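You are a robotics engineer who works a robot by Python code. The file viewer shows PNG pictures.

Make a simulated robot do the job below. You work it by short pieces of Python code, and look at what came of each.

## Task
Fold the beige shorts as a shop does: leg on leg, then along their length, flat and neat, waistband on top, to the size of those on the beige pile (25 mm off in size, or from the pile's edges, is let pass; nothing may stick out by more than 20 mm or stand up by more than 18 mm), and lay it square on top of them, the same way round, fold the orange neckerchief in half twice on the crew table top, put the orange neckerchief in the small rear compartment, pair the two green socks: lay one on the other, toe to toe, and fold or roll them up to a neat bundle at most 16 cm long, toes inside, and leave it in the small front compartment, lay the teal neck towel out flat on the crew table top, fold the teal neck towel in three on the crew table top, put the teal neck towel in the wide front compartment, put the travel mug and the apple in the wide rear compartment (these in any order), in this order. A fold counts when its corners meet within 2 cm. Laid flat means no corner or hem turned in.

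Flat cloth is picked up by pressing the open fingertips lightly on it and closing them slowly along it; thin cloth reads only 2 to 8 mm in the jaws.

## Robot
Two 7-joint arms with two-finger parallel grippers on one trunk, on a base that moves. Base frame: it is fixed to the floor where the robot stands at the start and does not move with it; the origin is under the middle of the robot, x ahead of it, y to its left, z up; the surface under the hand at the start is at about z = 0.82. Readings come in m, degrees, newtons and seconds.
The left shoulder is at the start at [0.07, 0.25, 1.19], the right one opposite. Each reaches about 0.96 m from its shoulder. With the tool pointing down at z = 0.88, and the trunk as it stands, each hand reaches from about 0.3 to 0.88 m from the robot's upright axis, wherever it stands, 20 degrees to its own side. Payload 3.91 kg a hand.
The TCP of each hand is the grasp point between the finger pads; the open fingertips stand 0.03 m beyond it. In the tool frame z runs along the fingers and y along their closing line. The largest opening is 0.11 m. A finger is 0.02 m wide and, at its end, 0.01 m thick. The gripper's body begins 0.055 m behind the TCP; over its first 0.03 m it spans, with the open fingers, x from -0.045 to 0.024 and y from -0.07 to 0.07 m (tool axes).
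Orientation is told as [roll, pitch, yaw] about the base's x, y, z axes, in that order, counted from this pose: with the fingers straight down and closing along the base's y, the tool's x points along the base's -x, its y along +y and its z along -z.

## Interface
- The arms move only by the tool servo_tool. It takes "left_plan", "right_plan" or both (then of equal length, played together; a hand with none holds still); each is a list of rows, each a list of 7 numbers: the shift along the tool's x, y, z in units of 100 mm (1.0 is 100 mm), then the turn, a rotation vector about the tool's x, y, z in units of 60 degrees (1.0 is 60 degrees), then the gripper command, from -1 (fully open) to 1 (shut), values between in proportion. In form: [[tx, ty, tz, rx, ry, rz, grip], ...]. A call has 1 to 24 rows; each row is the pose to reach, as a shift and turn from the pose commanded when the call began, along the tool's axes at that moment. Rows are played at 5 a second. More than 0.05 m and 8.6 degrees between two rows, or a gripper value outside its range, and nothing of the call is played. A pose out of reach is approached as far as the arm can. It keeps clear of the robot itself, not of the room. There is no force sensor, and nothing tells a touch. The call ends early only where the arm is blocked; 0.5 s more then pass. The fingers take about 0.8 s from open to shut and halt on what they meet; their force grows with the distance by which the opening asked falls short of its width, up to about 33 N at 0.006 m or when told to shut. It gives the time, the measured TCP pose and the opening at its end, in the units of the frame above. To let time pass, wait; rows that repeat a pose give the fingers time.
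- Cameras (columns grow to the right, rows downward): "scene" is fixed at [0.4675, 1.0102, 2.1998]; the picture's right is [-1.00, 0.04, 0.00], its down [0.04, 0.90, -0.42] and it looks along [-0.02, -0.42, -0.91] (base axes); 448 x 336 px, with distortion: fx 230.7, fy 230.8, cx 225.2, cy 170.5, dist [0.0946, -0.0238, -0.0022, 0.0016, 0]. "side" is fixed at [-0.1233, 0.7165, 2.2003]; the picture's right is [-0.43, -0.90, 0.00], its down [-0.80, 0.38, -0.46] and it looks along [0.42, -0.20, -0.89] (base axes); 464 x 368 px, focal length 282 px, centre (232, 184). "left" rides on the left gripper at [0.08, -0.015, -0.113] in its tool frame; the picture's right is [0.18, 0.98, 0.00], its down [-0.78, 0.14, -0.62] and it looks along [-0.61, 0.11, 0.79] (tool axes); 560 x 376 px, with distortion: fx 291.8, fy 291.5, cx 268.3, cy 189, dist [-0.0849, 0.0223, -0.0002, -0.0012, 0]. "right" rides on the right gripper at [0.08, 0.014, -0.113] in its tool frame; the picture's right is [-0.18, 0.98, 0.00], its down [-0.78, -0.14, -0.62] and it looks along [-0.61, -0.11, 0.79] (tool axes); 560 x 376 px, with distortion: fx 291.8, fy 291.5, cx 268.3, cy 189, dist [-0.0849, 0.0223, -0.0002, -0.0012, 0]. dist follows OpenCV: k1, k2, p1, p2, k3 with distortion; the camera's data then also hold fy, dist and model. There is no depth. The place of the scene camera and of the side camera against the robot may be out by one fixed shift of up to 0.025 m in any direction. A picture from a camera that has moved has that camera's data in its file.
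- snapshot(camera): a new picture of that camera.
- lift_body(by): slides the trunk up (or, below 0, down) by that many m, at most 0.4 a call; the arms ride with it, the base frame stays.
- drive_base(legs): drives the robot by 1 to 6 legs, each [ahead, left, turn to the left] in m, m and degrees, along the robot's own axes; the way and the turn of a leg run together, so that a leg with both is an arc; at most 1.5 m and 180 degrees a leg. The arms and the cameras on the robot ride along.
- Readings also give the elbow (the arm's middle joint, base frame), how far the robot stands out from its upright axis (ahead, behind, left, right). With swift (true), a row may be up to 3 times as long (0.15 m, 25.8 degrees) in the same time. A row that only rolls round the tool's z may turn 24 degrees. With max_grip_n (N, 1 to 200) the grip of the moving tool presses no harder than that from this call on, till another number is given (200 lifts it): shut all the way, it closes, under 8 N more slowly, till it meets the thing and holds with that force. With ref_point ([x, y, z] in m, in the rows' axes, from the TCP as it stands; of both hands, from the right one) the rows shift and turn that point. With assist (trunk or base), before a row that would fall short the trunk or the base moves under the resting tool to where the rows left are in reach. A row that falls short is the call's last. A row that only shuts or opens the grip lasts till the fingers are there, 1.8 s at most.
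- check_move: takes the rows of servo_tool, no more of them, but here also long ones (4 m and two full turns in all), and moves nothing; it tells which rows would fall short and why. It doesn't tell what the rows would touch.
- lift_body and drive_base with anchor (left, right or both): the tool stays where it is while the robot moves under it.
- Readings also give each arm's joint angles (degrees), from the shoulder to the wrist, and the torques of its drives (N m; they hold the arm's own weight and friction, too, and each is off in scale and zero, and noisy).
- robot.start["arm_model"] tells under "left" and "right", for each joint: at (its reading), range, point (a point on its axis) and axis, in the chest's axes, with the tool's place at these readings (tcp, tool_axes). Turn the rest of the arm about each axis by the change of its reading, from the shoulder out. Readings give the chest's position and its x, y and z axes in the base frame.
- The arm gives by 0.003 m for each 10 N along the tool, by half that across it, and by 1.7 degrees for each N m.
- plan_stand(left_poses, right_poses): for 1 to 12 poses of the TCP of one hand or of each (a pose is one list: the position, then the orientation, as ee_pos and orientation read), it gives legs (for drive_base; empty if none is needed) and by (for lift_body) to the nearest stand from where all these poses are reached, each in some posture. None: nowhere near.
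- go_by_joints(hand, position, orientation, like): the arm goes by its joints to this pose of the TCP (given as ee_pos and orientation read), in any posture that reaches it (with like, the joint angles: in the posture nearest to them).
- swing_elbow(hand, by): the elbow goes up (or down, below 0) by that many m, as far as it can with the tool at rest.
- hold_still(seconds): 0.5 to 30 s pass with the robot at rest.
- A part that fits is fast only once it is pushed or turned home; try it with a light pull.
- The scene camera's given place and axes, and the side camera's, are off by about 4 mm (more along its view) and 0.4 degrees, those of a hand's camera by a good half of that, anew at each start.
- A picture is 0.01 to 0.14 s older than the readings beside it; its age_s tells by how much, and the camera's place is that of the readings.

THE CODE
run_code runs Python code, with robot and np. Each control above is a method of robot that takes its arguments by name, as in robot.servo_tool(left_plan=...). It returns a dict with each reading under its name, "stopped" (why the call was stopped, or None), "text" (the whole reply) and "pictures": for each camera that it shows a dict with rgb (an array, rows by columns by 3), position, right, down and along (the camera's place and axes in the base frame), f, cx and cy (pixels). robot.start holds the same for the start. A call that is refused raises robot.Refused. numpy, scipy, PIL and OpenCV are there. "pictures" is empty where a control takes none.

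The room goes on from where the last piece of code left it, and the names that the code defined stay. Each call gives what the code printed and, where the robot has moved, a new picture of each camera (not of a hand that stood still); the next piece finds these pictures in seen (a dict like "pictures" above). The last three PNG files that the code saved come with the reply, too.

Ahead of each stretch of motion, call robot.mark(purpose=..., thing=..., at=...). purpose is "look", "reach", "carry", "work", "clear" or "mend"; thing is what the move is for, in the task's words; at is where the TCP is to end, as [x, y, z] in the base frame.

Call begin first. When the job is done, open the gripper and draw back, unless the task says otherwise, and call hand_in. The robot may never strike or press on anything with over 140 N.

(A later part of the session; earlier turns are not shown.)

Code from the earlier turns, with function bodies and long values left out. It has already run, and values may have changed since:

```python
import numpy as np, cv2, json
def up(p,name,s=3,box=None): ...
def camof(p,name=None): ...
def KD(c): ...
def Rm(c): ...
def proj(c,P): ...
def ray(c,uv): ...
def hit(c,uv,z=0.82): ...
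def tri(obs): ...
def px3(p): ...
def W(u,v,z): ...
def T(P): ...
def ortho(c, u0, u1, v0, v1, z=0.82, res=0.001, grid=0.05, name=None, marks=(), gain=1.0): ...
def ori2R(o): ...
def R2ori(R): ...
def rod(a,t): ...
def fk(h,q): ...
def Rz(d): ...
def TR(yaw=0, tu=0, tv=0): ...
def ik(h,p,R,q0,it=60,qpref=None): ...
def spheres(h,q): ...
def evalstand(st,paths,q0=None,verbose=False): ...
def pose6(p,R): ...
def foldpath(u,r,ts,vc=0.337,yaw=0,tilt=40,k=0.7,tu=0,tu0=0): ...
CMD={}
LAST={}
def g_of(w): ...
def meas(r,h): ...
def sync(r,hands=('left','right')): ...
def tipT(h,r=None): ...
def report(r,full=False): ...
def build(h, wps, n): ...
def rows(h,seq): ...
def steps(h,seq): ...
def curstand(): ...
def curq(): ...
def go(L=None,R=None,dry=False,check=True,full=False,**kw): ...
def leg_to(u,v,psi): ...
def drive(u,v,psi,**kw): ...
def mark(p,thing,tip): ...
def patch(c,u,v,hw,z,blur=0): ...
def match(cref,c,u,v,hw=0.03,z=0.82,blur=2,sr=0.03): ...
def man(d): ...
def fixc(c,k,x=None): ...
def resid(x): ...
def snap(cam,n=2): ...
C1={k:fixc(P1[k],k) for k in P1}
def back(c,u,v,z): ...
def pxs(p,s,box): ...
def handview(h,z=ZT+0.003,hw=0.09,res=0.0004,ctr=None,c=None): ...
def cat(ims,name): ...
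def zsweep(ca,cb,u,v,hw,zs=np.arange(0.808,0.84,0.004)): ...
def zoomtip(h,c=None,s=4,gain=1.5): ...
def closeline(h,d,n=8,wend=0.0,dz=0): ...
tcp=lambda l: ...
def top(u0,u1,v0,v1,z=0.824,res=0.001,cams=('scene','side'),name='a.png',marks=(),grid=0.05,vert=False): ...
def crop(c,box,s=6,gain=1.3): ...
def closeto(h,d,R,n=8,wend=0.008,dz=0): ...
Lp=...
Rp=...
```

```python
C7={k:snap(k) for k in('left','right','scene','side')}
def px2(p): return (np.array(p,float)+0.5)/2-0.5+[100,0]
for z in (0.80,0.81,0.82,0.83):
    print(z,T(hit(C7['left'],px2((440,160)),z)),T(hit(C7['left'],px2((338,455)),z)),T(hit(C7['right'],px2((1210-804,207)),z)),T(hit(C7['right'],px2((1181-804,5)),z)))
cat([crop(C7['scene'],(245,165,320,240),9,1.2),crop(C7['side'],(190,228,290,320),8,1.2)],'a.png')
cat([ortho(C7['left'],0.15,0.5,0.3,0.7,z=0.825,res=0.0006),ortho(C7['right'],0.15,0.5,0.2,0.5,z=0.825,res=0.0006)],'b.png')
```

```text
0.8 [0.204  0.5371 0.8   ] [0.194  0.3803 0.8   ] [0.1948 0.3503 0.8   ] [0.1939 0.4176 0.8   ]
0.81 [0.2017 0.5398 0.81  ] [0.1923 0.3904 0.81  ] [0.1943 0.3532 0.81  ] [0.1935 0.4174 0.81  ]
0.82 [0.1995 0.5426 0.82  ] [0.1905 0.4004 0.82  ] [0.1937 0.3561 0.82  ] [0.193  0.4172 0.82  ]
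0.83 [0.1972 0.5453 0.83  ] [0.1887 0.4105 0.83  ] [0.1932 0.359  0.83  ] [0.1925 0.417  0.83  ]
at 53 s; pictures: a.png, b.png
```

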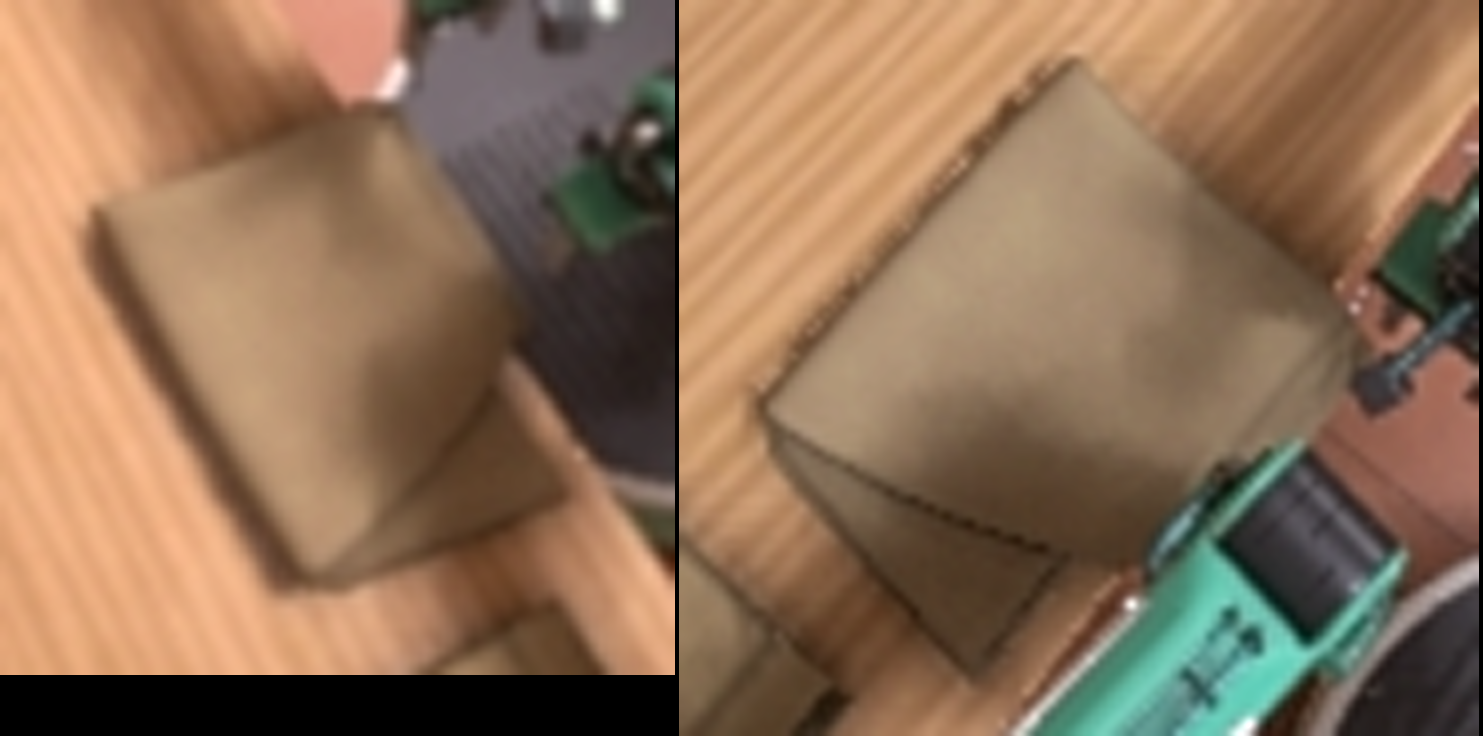

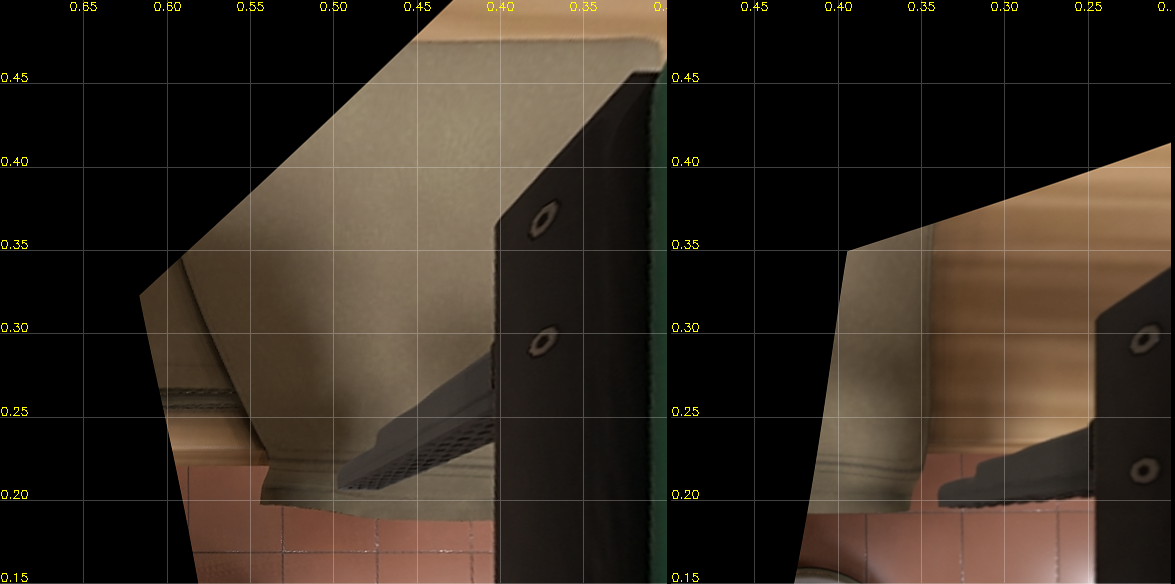

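```python
print('leg foot',T(hit(C1['left'],[(321,66),(327,57)],0.0)))
def pair(u,z,tilt,vl,vr): return (W(u,vl,z),TR(-90,-tilt)),(W(u,vr,z),TR(-90,-tilt))
def ev(st,lst,q0=None,verbose=False): return [float(x) for x in evalstand(st,{'left':tcp([a[0] for a in lst]),'right':tcp([a[1] for a in lst])},q0 or curq(),verbose)]
print(ev((-0.212,0.442,0,1.188),[pair(0.447,0.87,13,0.585,0.37),pair(0.435,0.827,28,0.585,0.37),pair(0.39,1.03,0,0.585,0.37)]))
for u0 in (-0.05,0.0):
  for zc in (1.25,1.3,1.34):
    print(u0,zc,ev((u0,0.81,0,zc),[pair(0.33,1.16,-5,0.947,0.732),pair(0.36,1.08,0,0.947,0.732),pair(0.47,0.98,20,0.947,0.732),pair(0.57,0.87,40,0.947,0.732),pair(0.61,0.88,35,0.947,0.732)]))
```

```text
leg foot [[0.3188 1.0285 0.    ]
 [0.2774 1.0281 0.    ]]
[0.0001, 0.057, 0.282, 11.0]
-0.05 1.25 [0.0002, 0.057, 0.154, 3.0]
-0.05 1.3 [0.0641, 0.016, 0.154, 2.0]
-0.05 1.34 [0.0264, 0.057, 0.154, 6.0]
0.0 1.25 [0.0, 0.057, 0.104, 3.0]
0.0 1.3 [0.0082, 0.054, 0.104, 2.0]
0.0 1.34 [0.0154, 0.051, 0.104, 2.0]
at 53 s; pictures: none, as the robot has not moved
```

```python
sync(LAST);CMD['left'][2]=CMD['right'][2]=0.05
mark('reach','beige shorts',(0.447,0.585,0.83))
r=go([(5,(0.31,0.552,0.89),TR(-90,-6),0.045),(10,(0.45,0.585,0.868),TR(-90,-13),0.042)],[(5,(0.31,0.36,0.89),TR(-90,-6,3),0.045),(10,(0.45,0.372,0.868),TR(-90,-13),0.042)],full=True)
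C8={h:snap(h) for h in('left','right')}
cat([handview('left',z=0.833,ctr=(0.44,0.57),c=C8['left'],res=0.0003),handview('right',z=0.833,ctr=(0.44,0.36),c=C8['right'],res=0.0003)],'b.png')
```

```text
t=56.0 stopped=None stand u-0.212 v0.442 psi0.0 chest z1.188
  left tip [0.4499 0.5841 0.8687] err mm [-0.2 -0.8  0.8] deg 0.2 w 0.0429 q [79, 24, -87, 70, 90, -94, -44] tq [26.04, 1.35, 8.76, 0.83, 0.17, -0.16, 0.0]
  right tip [0.4497 0.3751 0.8714] err mm [-0.1  3.   3.4] deg 0.5 w 0.042 q [76, 14, -81, 64, -95, 98, -41] tq [27.72, -0.22, 8.58, 2.7, 0.15, 0.14, 0.02]
at 56 s; pictures: scene, right, left, side, b.png
```

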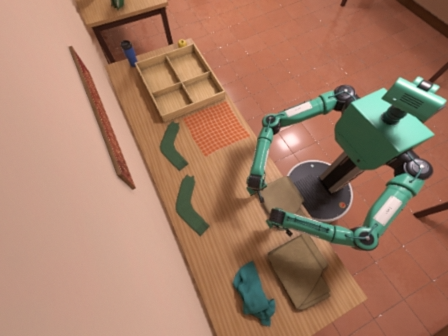

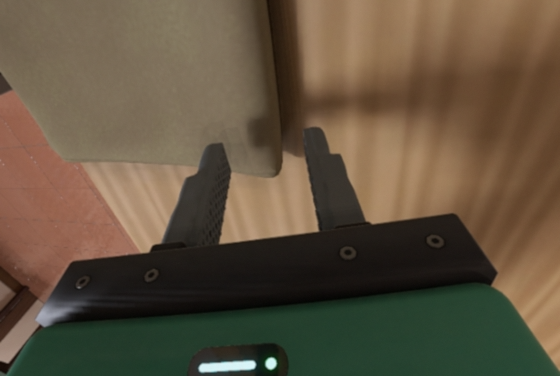

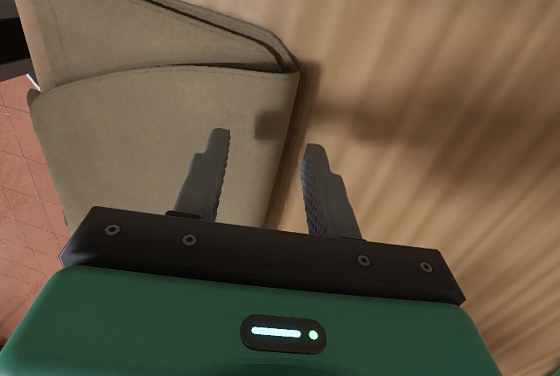

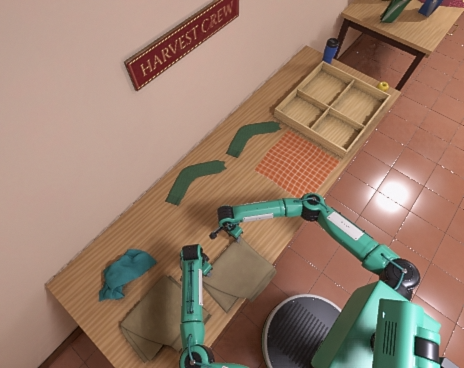

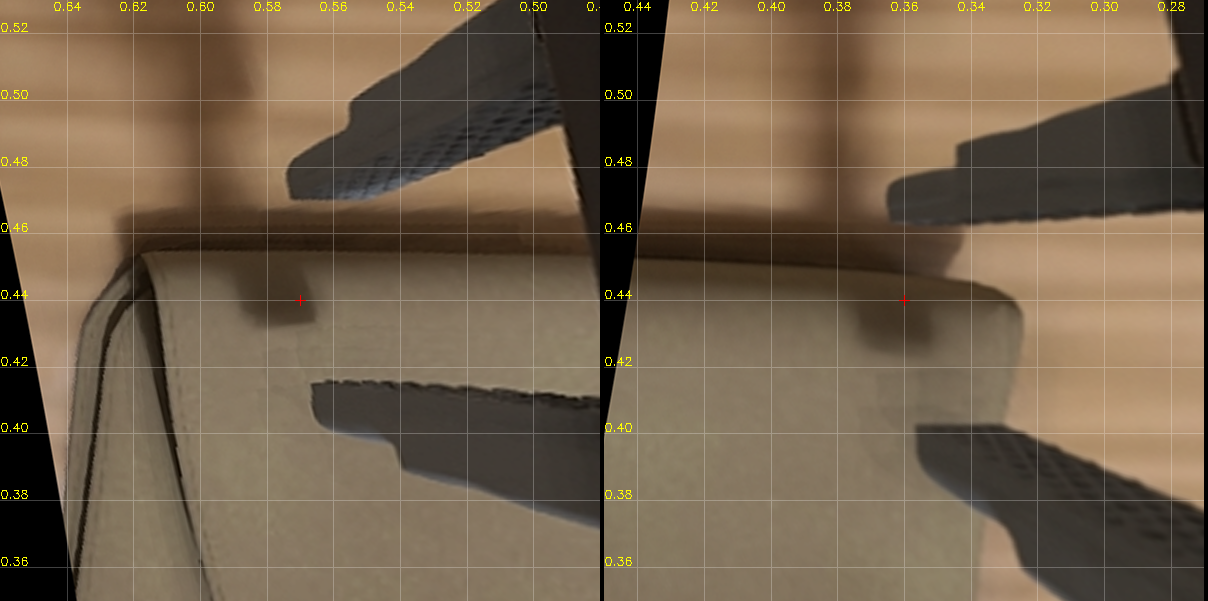

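```python
sync(LAST);CMD['left'][2]=CMD['right'][2]=0.042
def scoop(uA,v,w,zA=0.8305,zB=0.8205,maxt=30):
    t=min(np.degrees(np.arcsin(min(1,(zA-zB)/w))),maxt);a=np.radians(t)
    return (uA+w/2*np.cos(a),v,zA-w/2*np.sin(a)),TR(-90,-t),w
def scoopplan(uA,v):
    p,R,w=scoop(uA,v,0.042)
    o=[(3,(p[0]+0.003,v,0.842),R,w),(6,p,R,w)]
    for i,w in enumerate(np.linspace(0.042,0.016,8)[1:]): o.append((7+i,)+scoop(uA,v,w))
    return o+[(14,None,None,0.004),(15,None,None,0),(16,None,None,0)]
r=go(scoopplan(0.424,0.585),scoopplan(0.420,0.373),full=True,max_grip_n=20)
cat([zoomtip('left',None,3,1.5),zoomtip('right',None,3,1.4)],'b.png')
```

```text
t=60.0 stopped=None stand u-0.212 v0.442 psi0.0 chest z1.190
  left tip [0.4294 0.5831 0.8297] err mm [-1.3 -1.8  3. ] deg 0.6 w 0.0099 q [75, 16, -88, 52, 98, -104, -53] tq [22.73, 0.62, 5.24, 0.26, -0.24, -0.02, 0.04]
  right tip [0.4299 0.3725 0.8281] err mm [ 2.8 -0.6  1.6] deg 0.2 w 0.0126 q [73, 7, -81, 46, -88, 106, -50] tq [22.07, -1.18, 3.95, 2.85, 0.19, 0.33, -0.03]
at 60 s; pictures: scene, right, left, side, b.png
```

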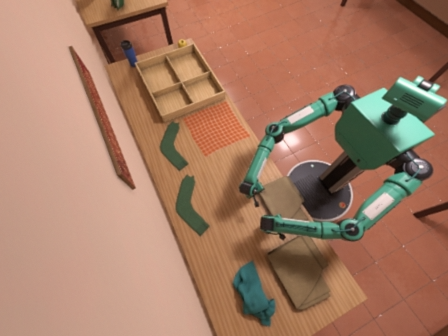

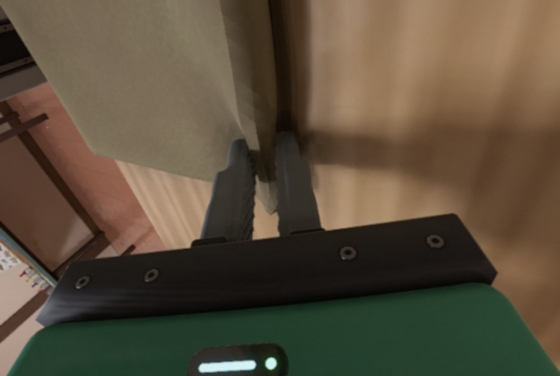

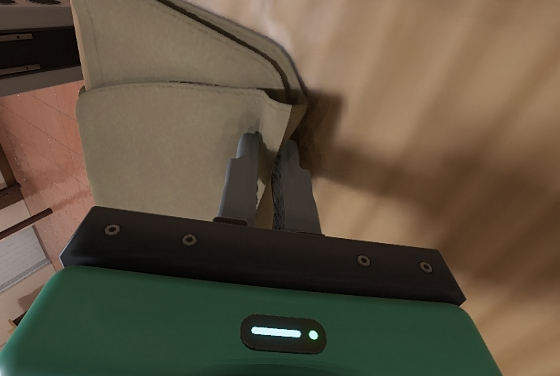

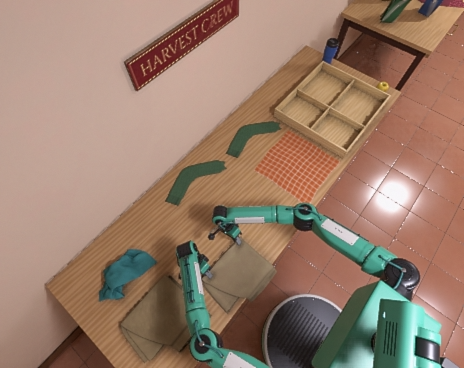

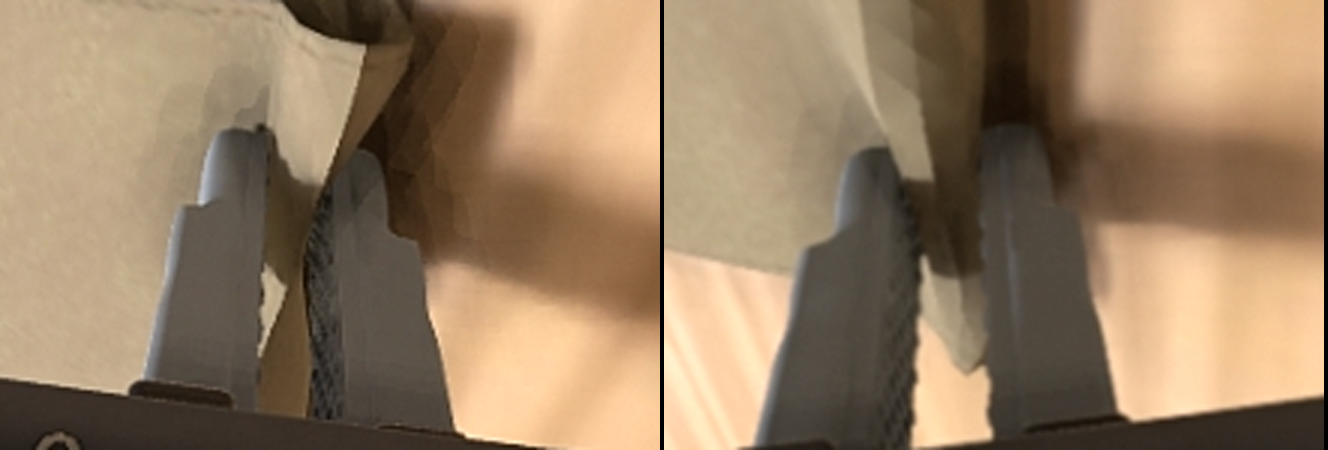

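```python
mark('carry','beige shorts',(0.575,0.947,0.875))
def both(wps,vl,vr,w=0): return [(k,(u,vl,z),TR(-90,-t),w if ww is None else ww) for k,u,z,t,ww in wps],[(k,(u,vr,z),TR(-90,-t),w if ww is None else ww) for k,u,z,t,ww in wps]
r=go(*both([(4,0.425,0.875,30,None),(9,0.385,0.98,15,None),(15,0.33,1.10,-5,None)],0.585,0.373),max_grip_n=26)
```

```text
t=64.1 stopped=None stand u-0.212 v0.442 psi0.0 chest z1.190
  left tip [0.3292 0.5819 1.0991] err mm [-0.6 -3.3 -0.9] deg 0.6 w 0.0084 q [99, 38, -81, 109, 96, -100, -18] tq 
  right tip [0.3294 0.3715 1.0991] err mm [-0.5 -1.4 -0.9] deg 0.3 w 0.0104 q [97, 27, -78, 105, -85, 102, -12] tq
at 64 s; pictures: scene, right, left, side
```

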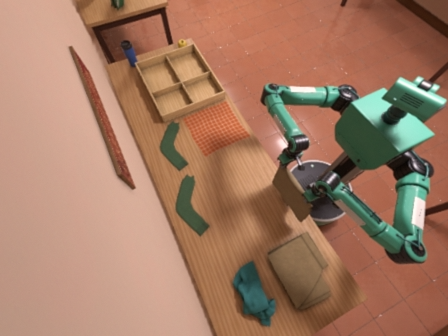

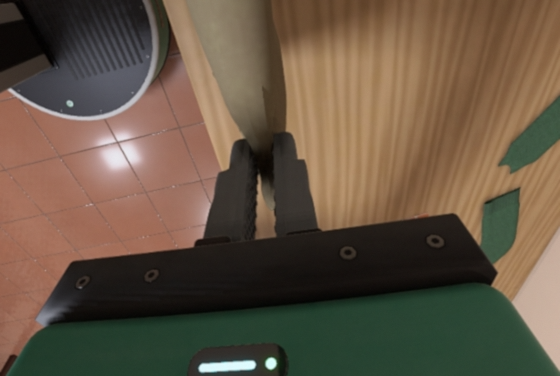

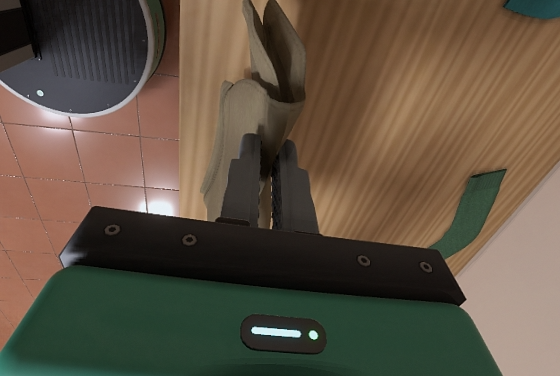

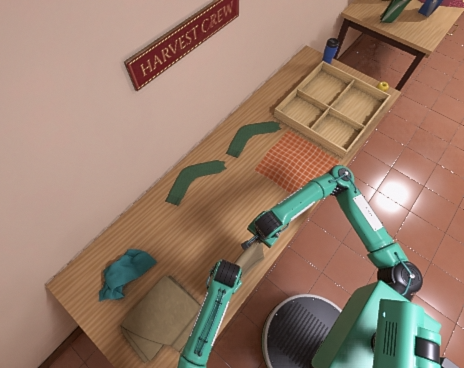

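```python
r=robot.lift_body(by=0.06);sync(r)
r=drive(-0.04,0.805,0)
CMD['left'][2]=CMD['right'][2]=0
C9={k:snap(k) for k in('left','right','scene','side')}
cat([ortho(C9[k],0.25,0.7,0.62,1.08,z=0.852,res=0.001) for k in('left','right','side')],'a.png')
```

```text
t=71.5 stopped=None stand u-0.043 v0.804 psi0.2 chest z1.247
  left tip [0.5016 0.9497 1.1615] err mm [0. 0. 0.] deg 0.0 w 0.0084 q [100, 38, -82, 109, 97, -100, -18] tq 
  right tip [0.5022 0.7393 1.1596] err mm [0. 0. 0.] deg 0.0 w 0.0104 q [98, 27, -79, 104, -84, 101, -12] tq
at 74 s; pictures: scene, right, left, side, a.png
```

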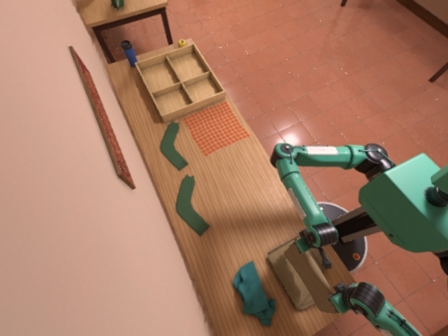

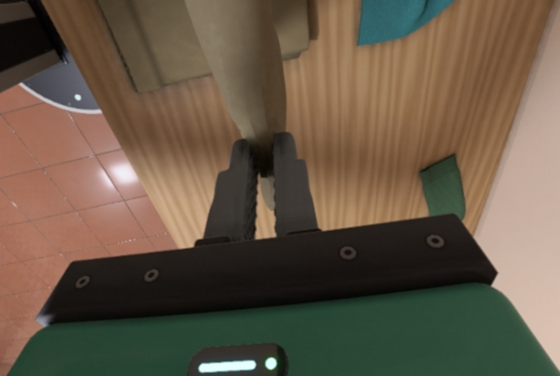

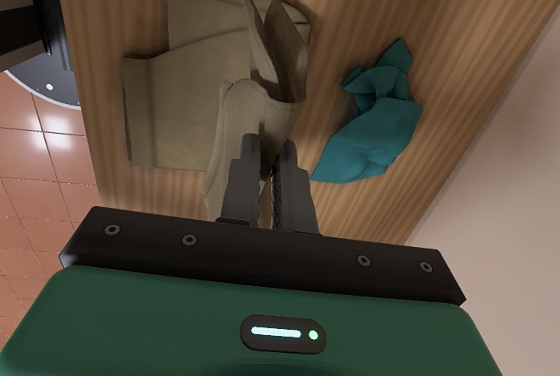

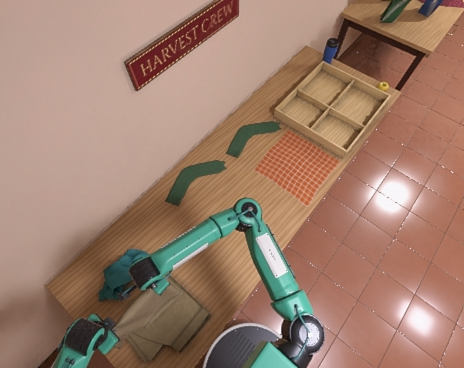

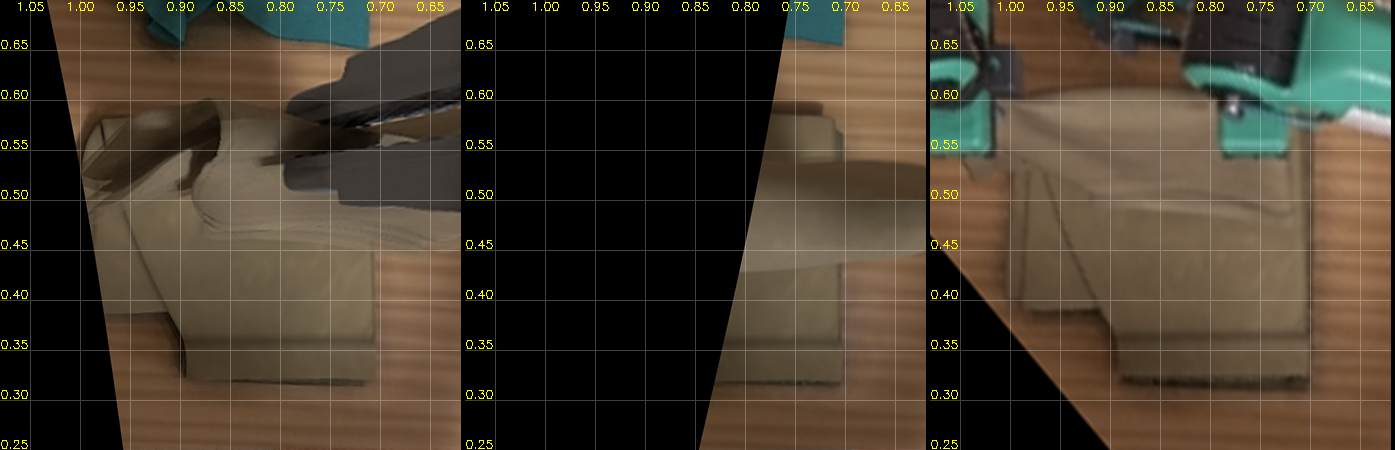

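```python
wp=[(6,0.36,1.15,-5,None),(10,0.30,1.122,-5,None),(13,0.33,1.08,0,None),(16,0.372,1.03,5,None),(19,0.432,1.0,12,None),(23,0.50,0.95,24,None)]
Lp,Rp=both(wp,0.945,0.7345)
go(Lp,Rp,dry=True)
r=go(Lp,Rp)
C9={k:snap(k) for k in('left','right','scene','side')}
cat([ortho(C9[k],0.25,0.7,0.62,1.08,z=0.858,res=0.001) for k in('left','scene','side')],'a.png')
```

```text
steps {'left': [0.028, 3.539], 'right': [0.028, 3.539]} n 23
model err,arm gap,chest gap,margin [0.0, 0.051, 0.116, 3.0]
every row is in reach
t=79.5 stopped=None stand u-0.043 v0.804 psi0.2 chest z1.251
  left tip [0.5036 0.9451 0.9479] err mm [ 3.5  0.2 -2. ] deg 0.3 w 0.0083 q [80, 31, -90, 89, 101, -97, -32] tq 
  right tip [0.5018 0.7363 0.9498] err mm [ 1.8  1.7 -0.2] deg 0.2 w 0.0104 q [81, 23, -91, 86, -77, 96, -27] tq
at 80 s; pictures: scene, right, left, side, a.png
```

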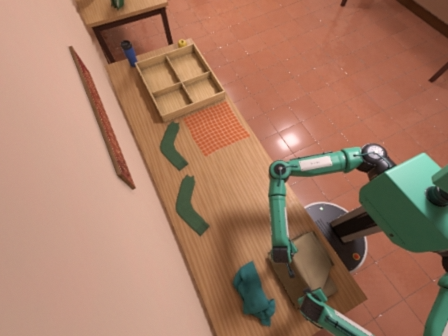

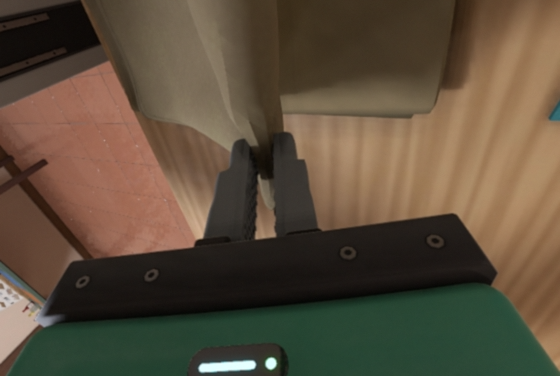

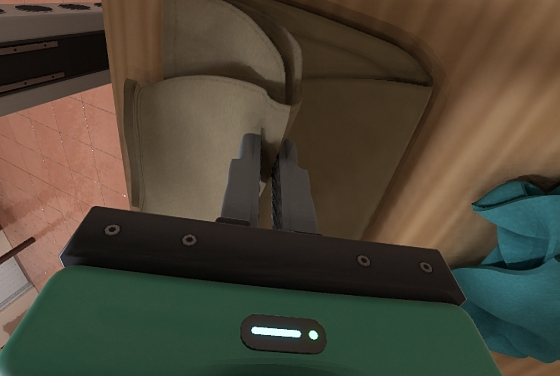

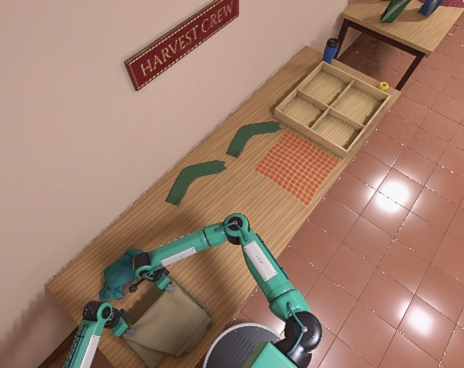

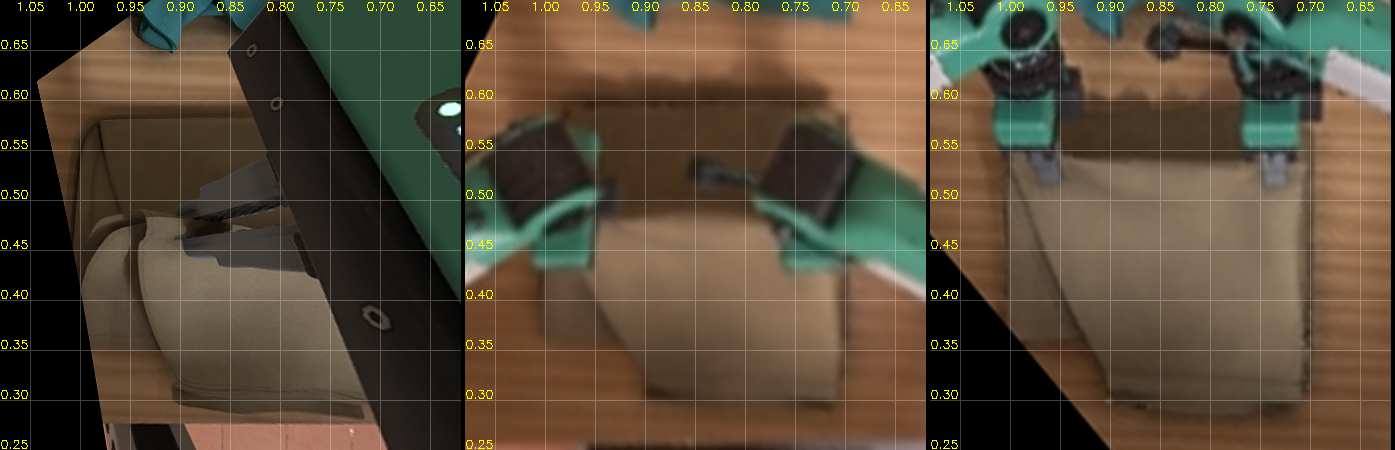

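```python
sync(LAST);CMD['left'][2]=CMD['right'][2]=0
r=go(*both([(4,0.545,0.905,33,None),(7,0.564,0.878,38,None),(9,0.566,0.868,38,None)],0.944,0.734))
C9={k:snap(k) for k in('left','right','scene','side')}
cat([ortho(C9[k],0.25,0.7,0.62,1.08,z=0.858,res=0.001,marks=[(0.32,0.703),(0.32,0.892),(0.592,0.705),(0.592,0.98),(0.4,1.007)]) for k in('left','scene','side')],'a.png')
```

```text
t=82.6 stopped=None stand u-0.043 v0.804 psi0.2 chest z1.246
  left tip [0.5657 0.9435 0.8682] err mm [-0.2 -0.4  0.2] deg 0.2 w 0.0075 q [75, 16, -93, 53, 106, -106, -52] tq 
  right tip [0.567  0.7334 0.8686] err mm [ 1.  -0.6  0.6] deg 0.4 w 0.0104 q [74, 9, -93, 48, -74, 105, -49] tq
at 83 s; pictures: scene, right, left, side, a.png
```

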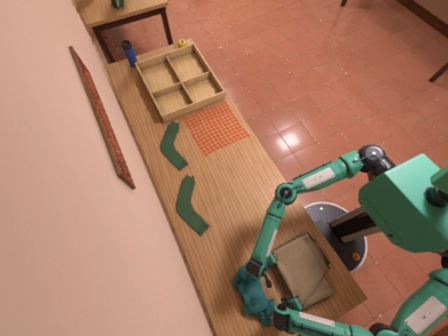

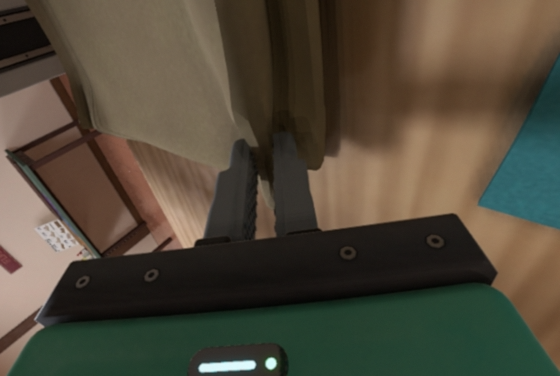

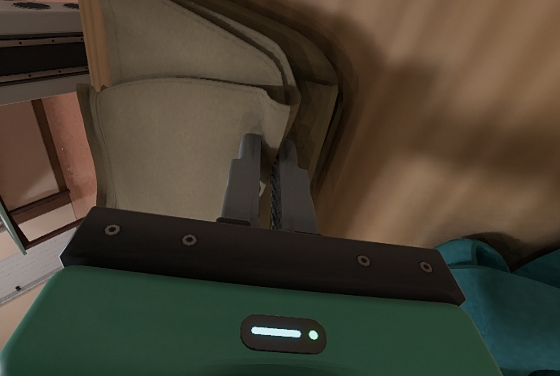

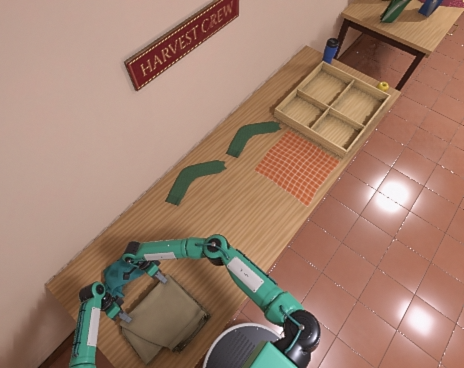

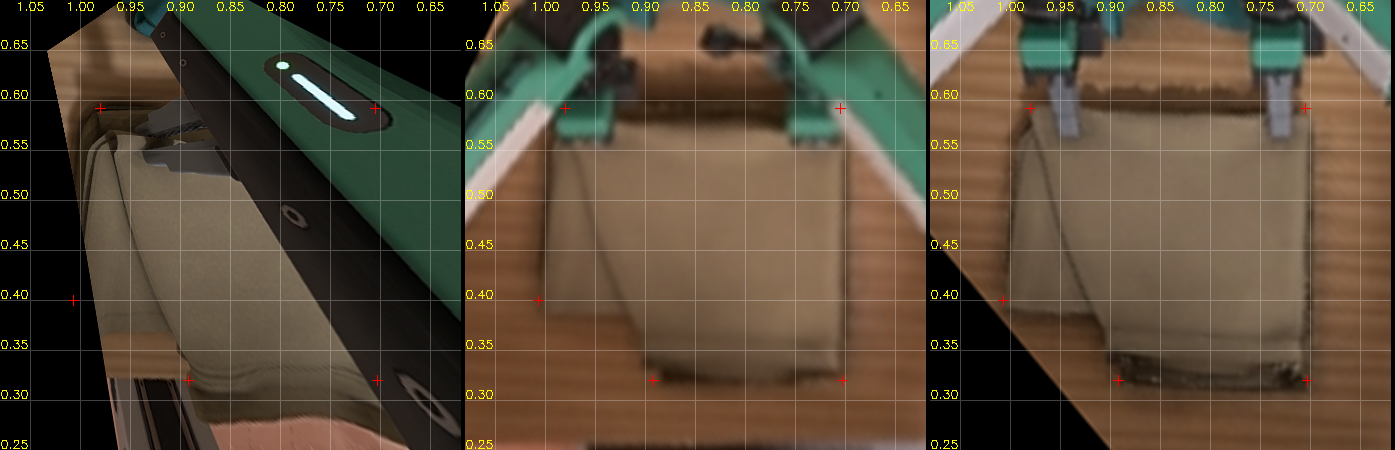

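```python
mark('clear','beige shorts',(0.60,0.944,0.90))
r=go(*both([(1,0.566,0.868,38,0.012),(4,0.557,0.877,38,0.036),(8,0.587,0.878,20,0.05),(11,0.603,0.871,2,0.05),(13,0.606,0.8655,0,0.05),(17,0.595,0.905,0,0.05)],0.944,0.734))
C9={k:snap(k) for k in('left','right','scene','side')}
cat([ortho(C9[k],0.25,0.7,0.62,1.08,z=0.862,res=0.001,marks=[(0.32,0.703),(0.32,0.892),(0.592,0.705),(0.592,0.98),(0.4,1.007)]) for k in('left','scene','side')],'a.png')
cat([cv2.resize(C9[h]['rgb'][:260,0:400],None,fx=2,fy=2,interpolation=cv2.INTER_CUBIC) for h in('left','right')],'b.png')
```

```text
t=87.2 stopped=None stand u-0.043 v0.804 psi0.2 chest z1.246
  left tip [0.594  0.942  0.9045] err mm [-0.8 -2.  -0.5] deg 0.5 w 0.0501 q [81, 30, -94, 87, 83, -81, -32] tq 
  right tip [0.5934 0.7335 0.9064] err mm [-1.5 -0.5  1.4] deg 0.2 w 0.0502 q [83, 23, -97, 84, -96, 80, -28] tq
at 87 s; pictures: scene, right, left, side, a.png, b.png
```

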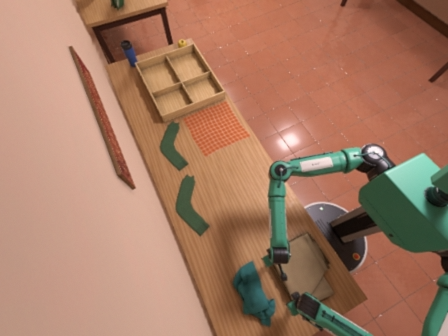

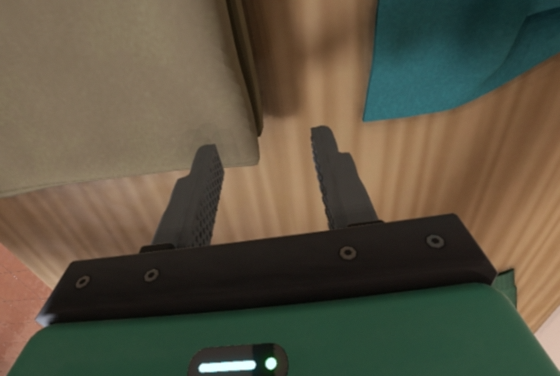

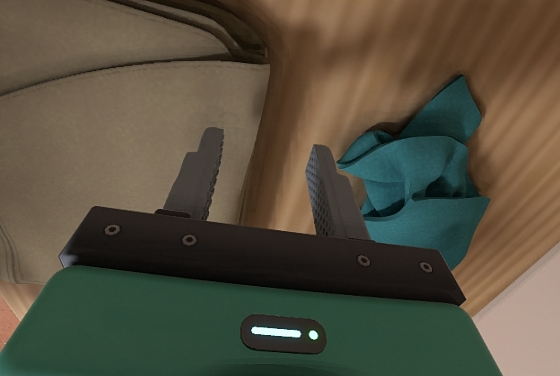

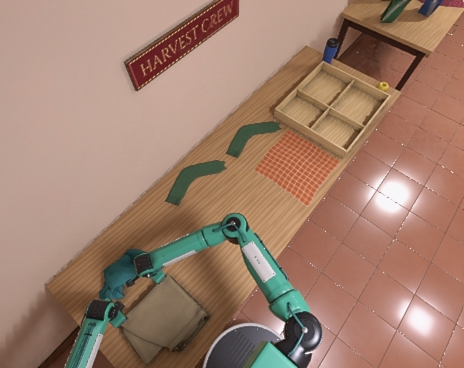

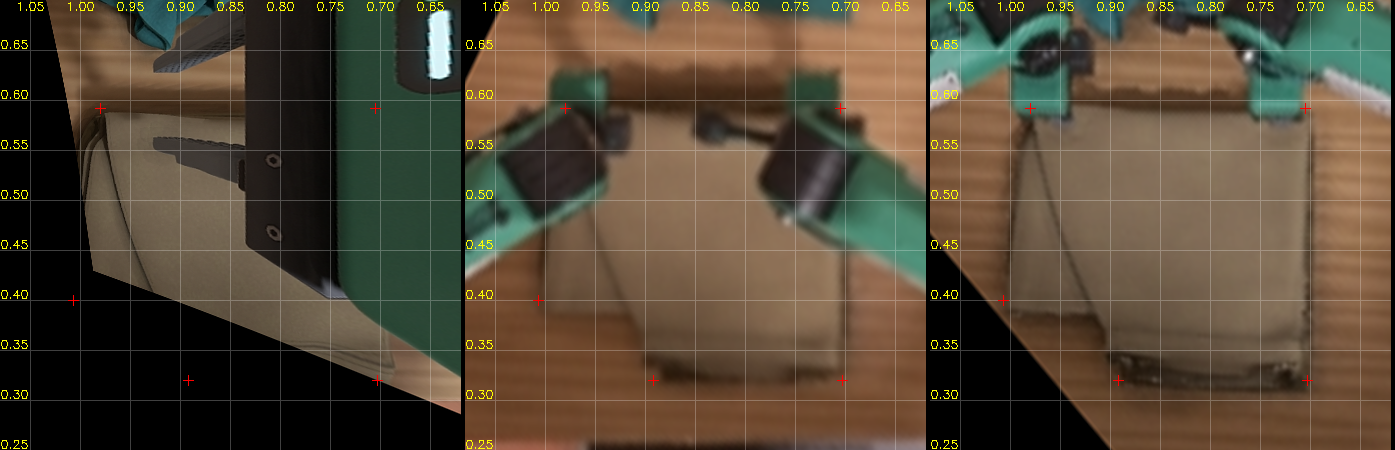

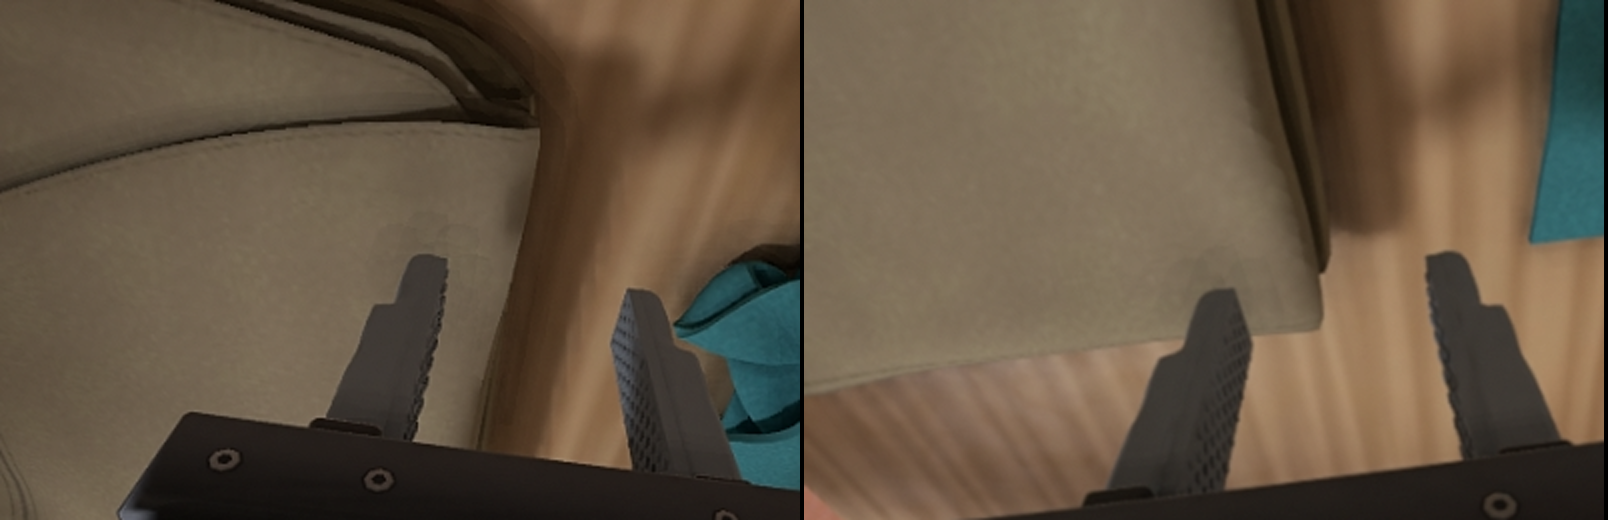

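```python
sync(LAST);CMD['left'][2]=CMD['right'][2]=0.05
mark('work','beige shorts',(0.33,0.885,0.86))
r=go([(5,(0.48,0.915,0.91),TR(-90),0.02),(9,(0.365,0.888,0.895),TR(-90),0)],[(5,(0.48,0.728,0.91),TR(-90,0,4),0.02),(9,(0.365,0.724,0.895),TR(-90,0,7),0)])
C10={k:snap(k) for k in('left','right','scene','side')}
cat([cv2.resize(C10[h]['rgb'][:260,100:400],None,fx=2.5,fy=2.5,interpolation=cv2.INTER_CUBIC) for h in('left','right')],'b.png')
cat([handview('left',z=0.862,ctr=(0.36,0.86),c=C10['left'],res=0.0003),handview('right',z=0.862,ctr=(0.36,0.74),c=C10['right'],res=0.0003)],'a.png')
```

```text
t=89.6 stopped=None stand u-0.043 v0.804 psi0.2 chest z1.247
  left tip [0.3639 0.8907 0.8942] err mm [-1.2  2.7 -0.8] deg 0.4 w 0.0001 q [78, 33, -100, 125, 72, -82, 4] tq 
  right tip [0.3666 0.7232 0.8938] err mm [ 1.6 -0.9 -1.2] deg 0.2 w 0.0 q [78, 37, -100, 126, -109, 75, 2] tq
at 90 s; pictures: scene, right, left, side, b.png, a.png
```

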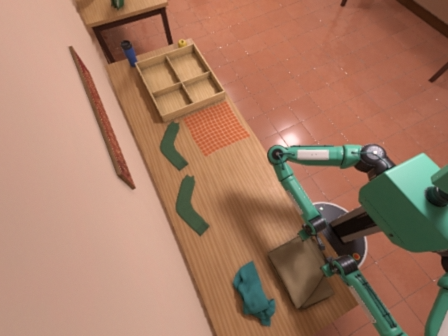

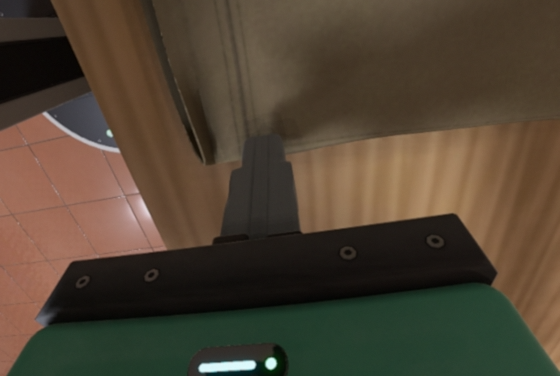

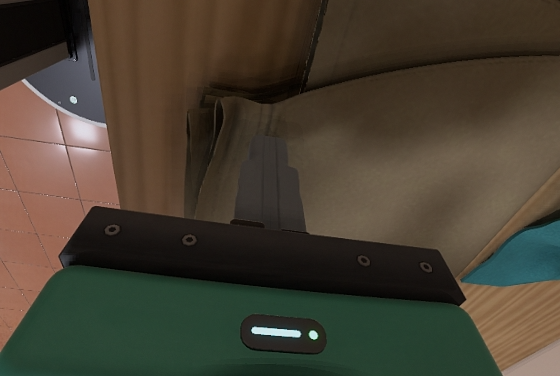

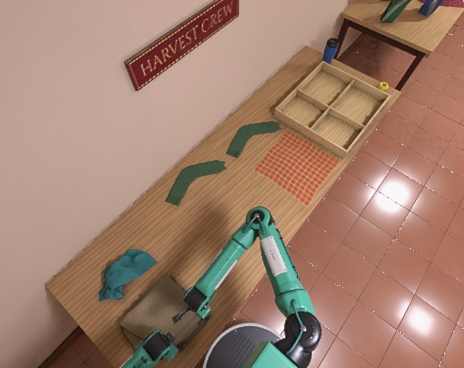

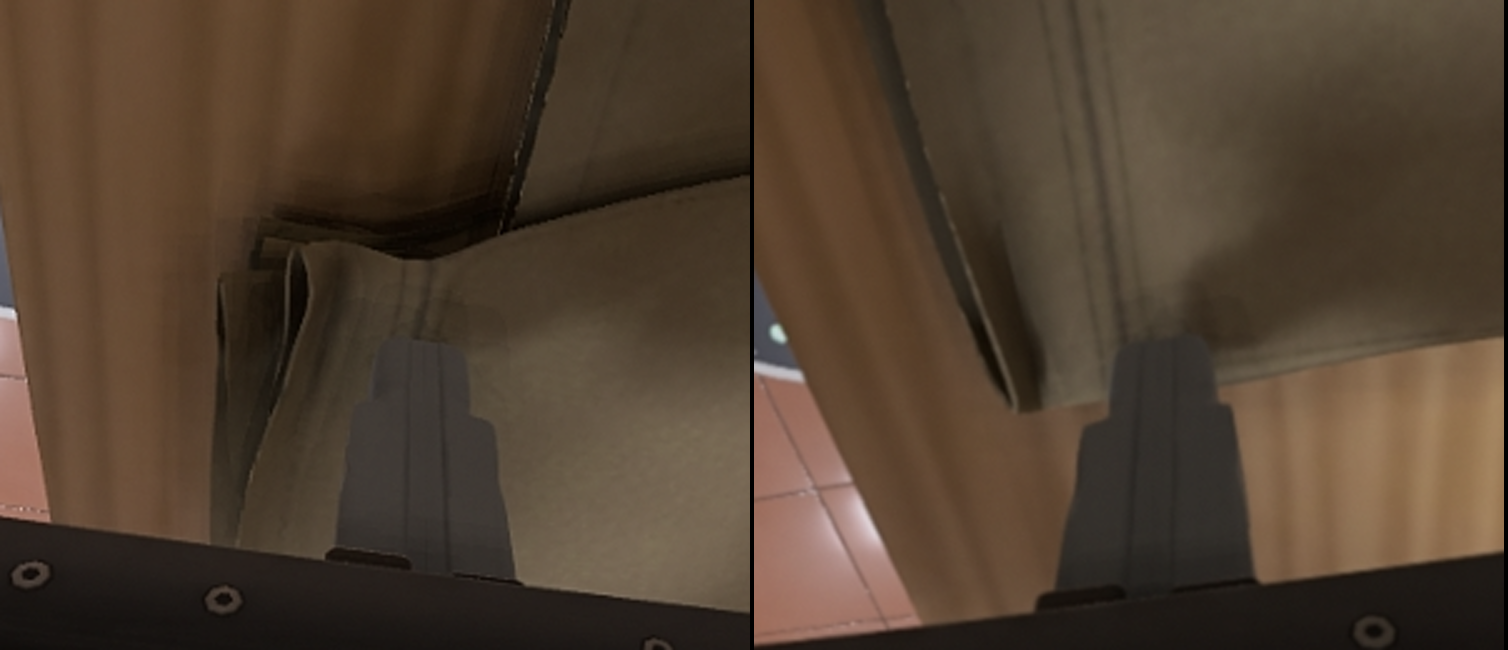

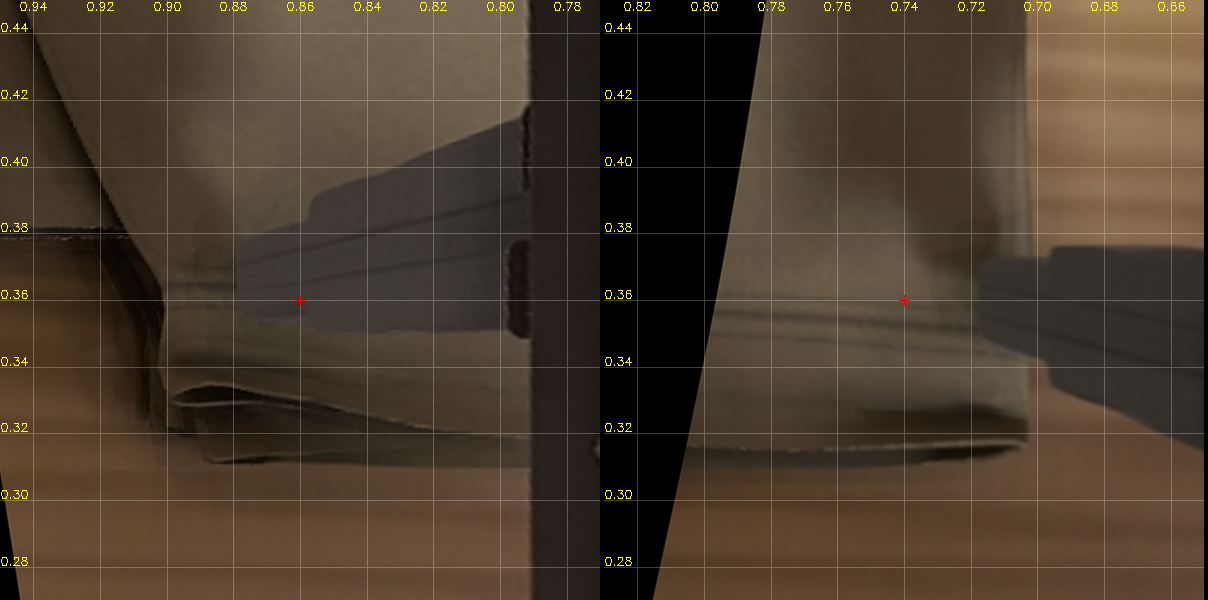

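```python
sync(LAST);CMD['left'][2]=CMD['right'][2]=0.0
def iron(u,v,z,R):
    return [(4,(u,v,z+0.004),R,0),(6,(u,v,z),R,0)]+[(6+i,(u-0.003*i,v,z),R,0.006*i) for i in range(1,6)]+[(14,None,None,None),(18,(u-0.02,v,z+0.04),R,0.03)]
r=go(iron(0.357,0.885,0.856,TR(-90)),iron(0.349,0.721,0.857,TR(-90,0,7)),max_grip_n=200)
C11={k:snap(k) for k in('left','right','scene','side')}
cat([cv2.resize(C11[h]['rgb'][:260,130:430],None,fx=2.5,fy=2.5,interpolation=cv2.INTER_CUBIC) for h in('left','right')],'b.png')
cat([handview('left',z=0.862,ctr=(0.36,0.86),c=C11['left'],res=0.0003),handview('right',z=0.862,ctr=(0.36,0.74),c=C11['right'],res=0.0003)],'a.png')
```

```text
t=94.3 stopped=None stand u-0.043 v0.804 psi0.2 chest z1.246
  left tip [0.3377 0.8835 0.8949] err mm [ 0.7 -1.6 -1.1] deg 0.1 w 0.0306 q [77, 32, -100, 128, 71, -84, 8] tq 
  right tip [0.3268 0.7194 0.8964] err mm [-2.1 -1.7 -0.6] deg 0.4 w 0.0298 q [77, 38, -101, 132, -111, 76, 7] tq
at 94 s; pictures: scene, right, left, side, b.png, a.png
```

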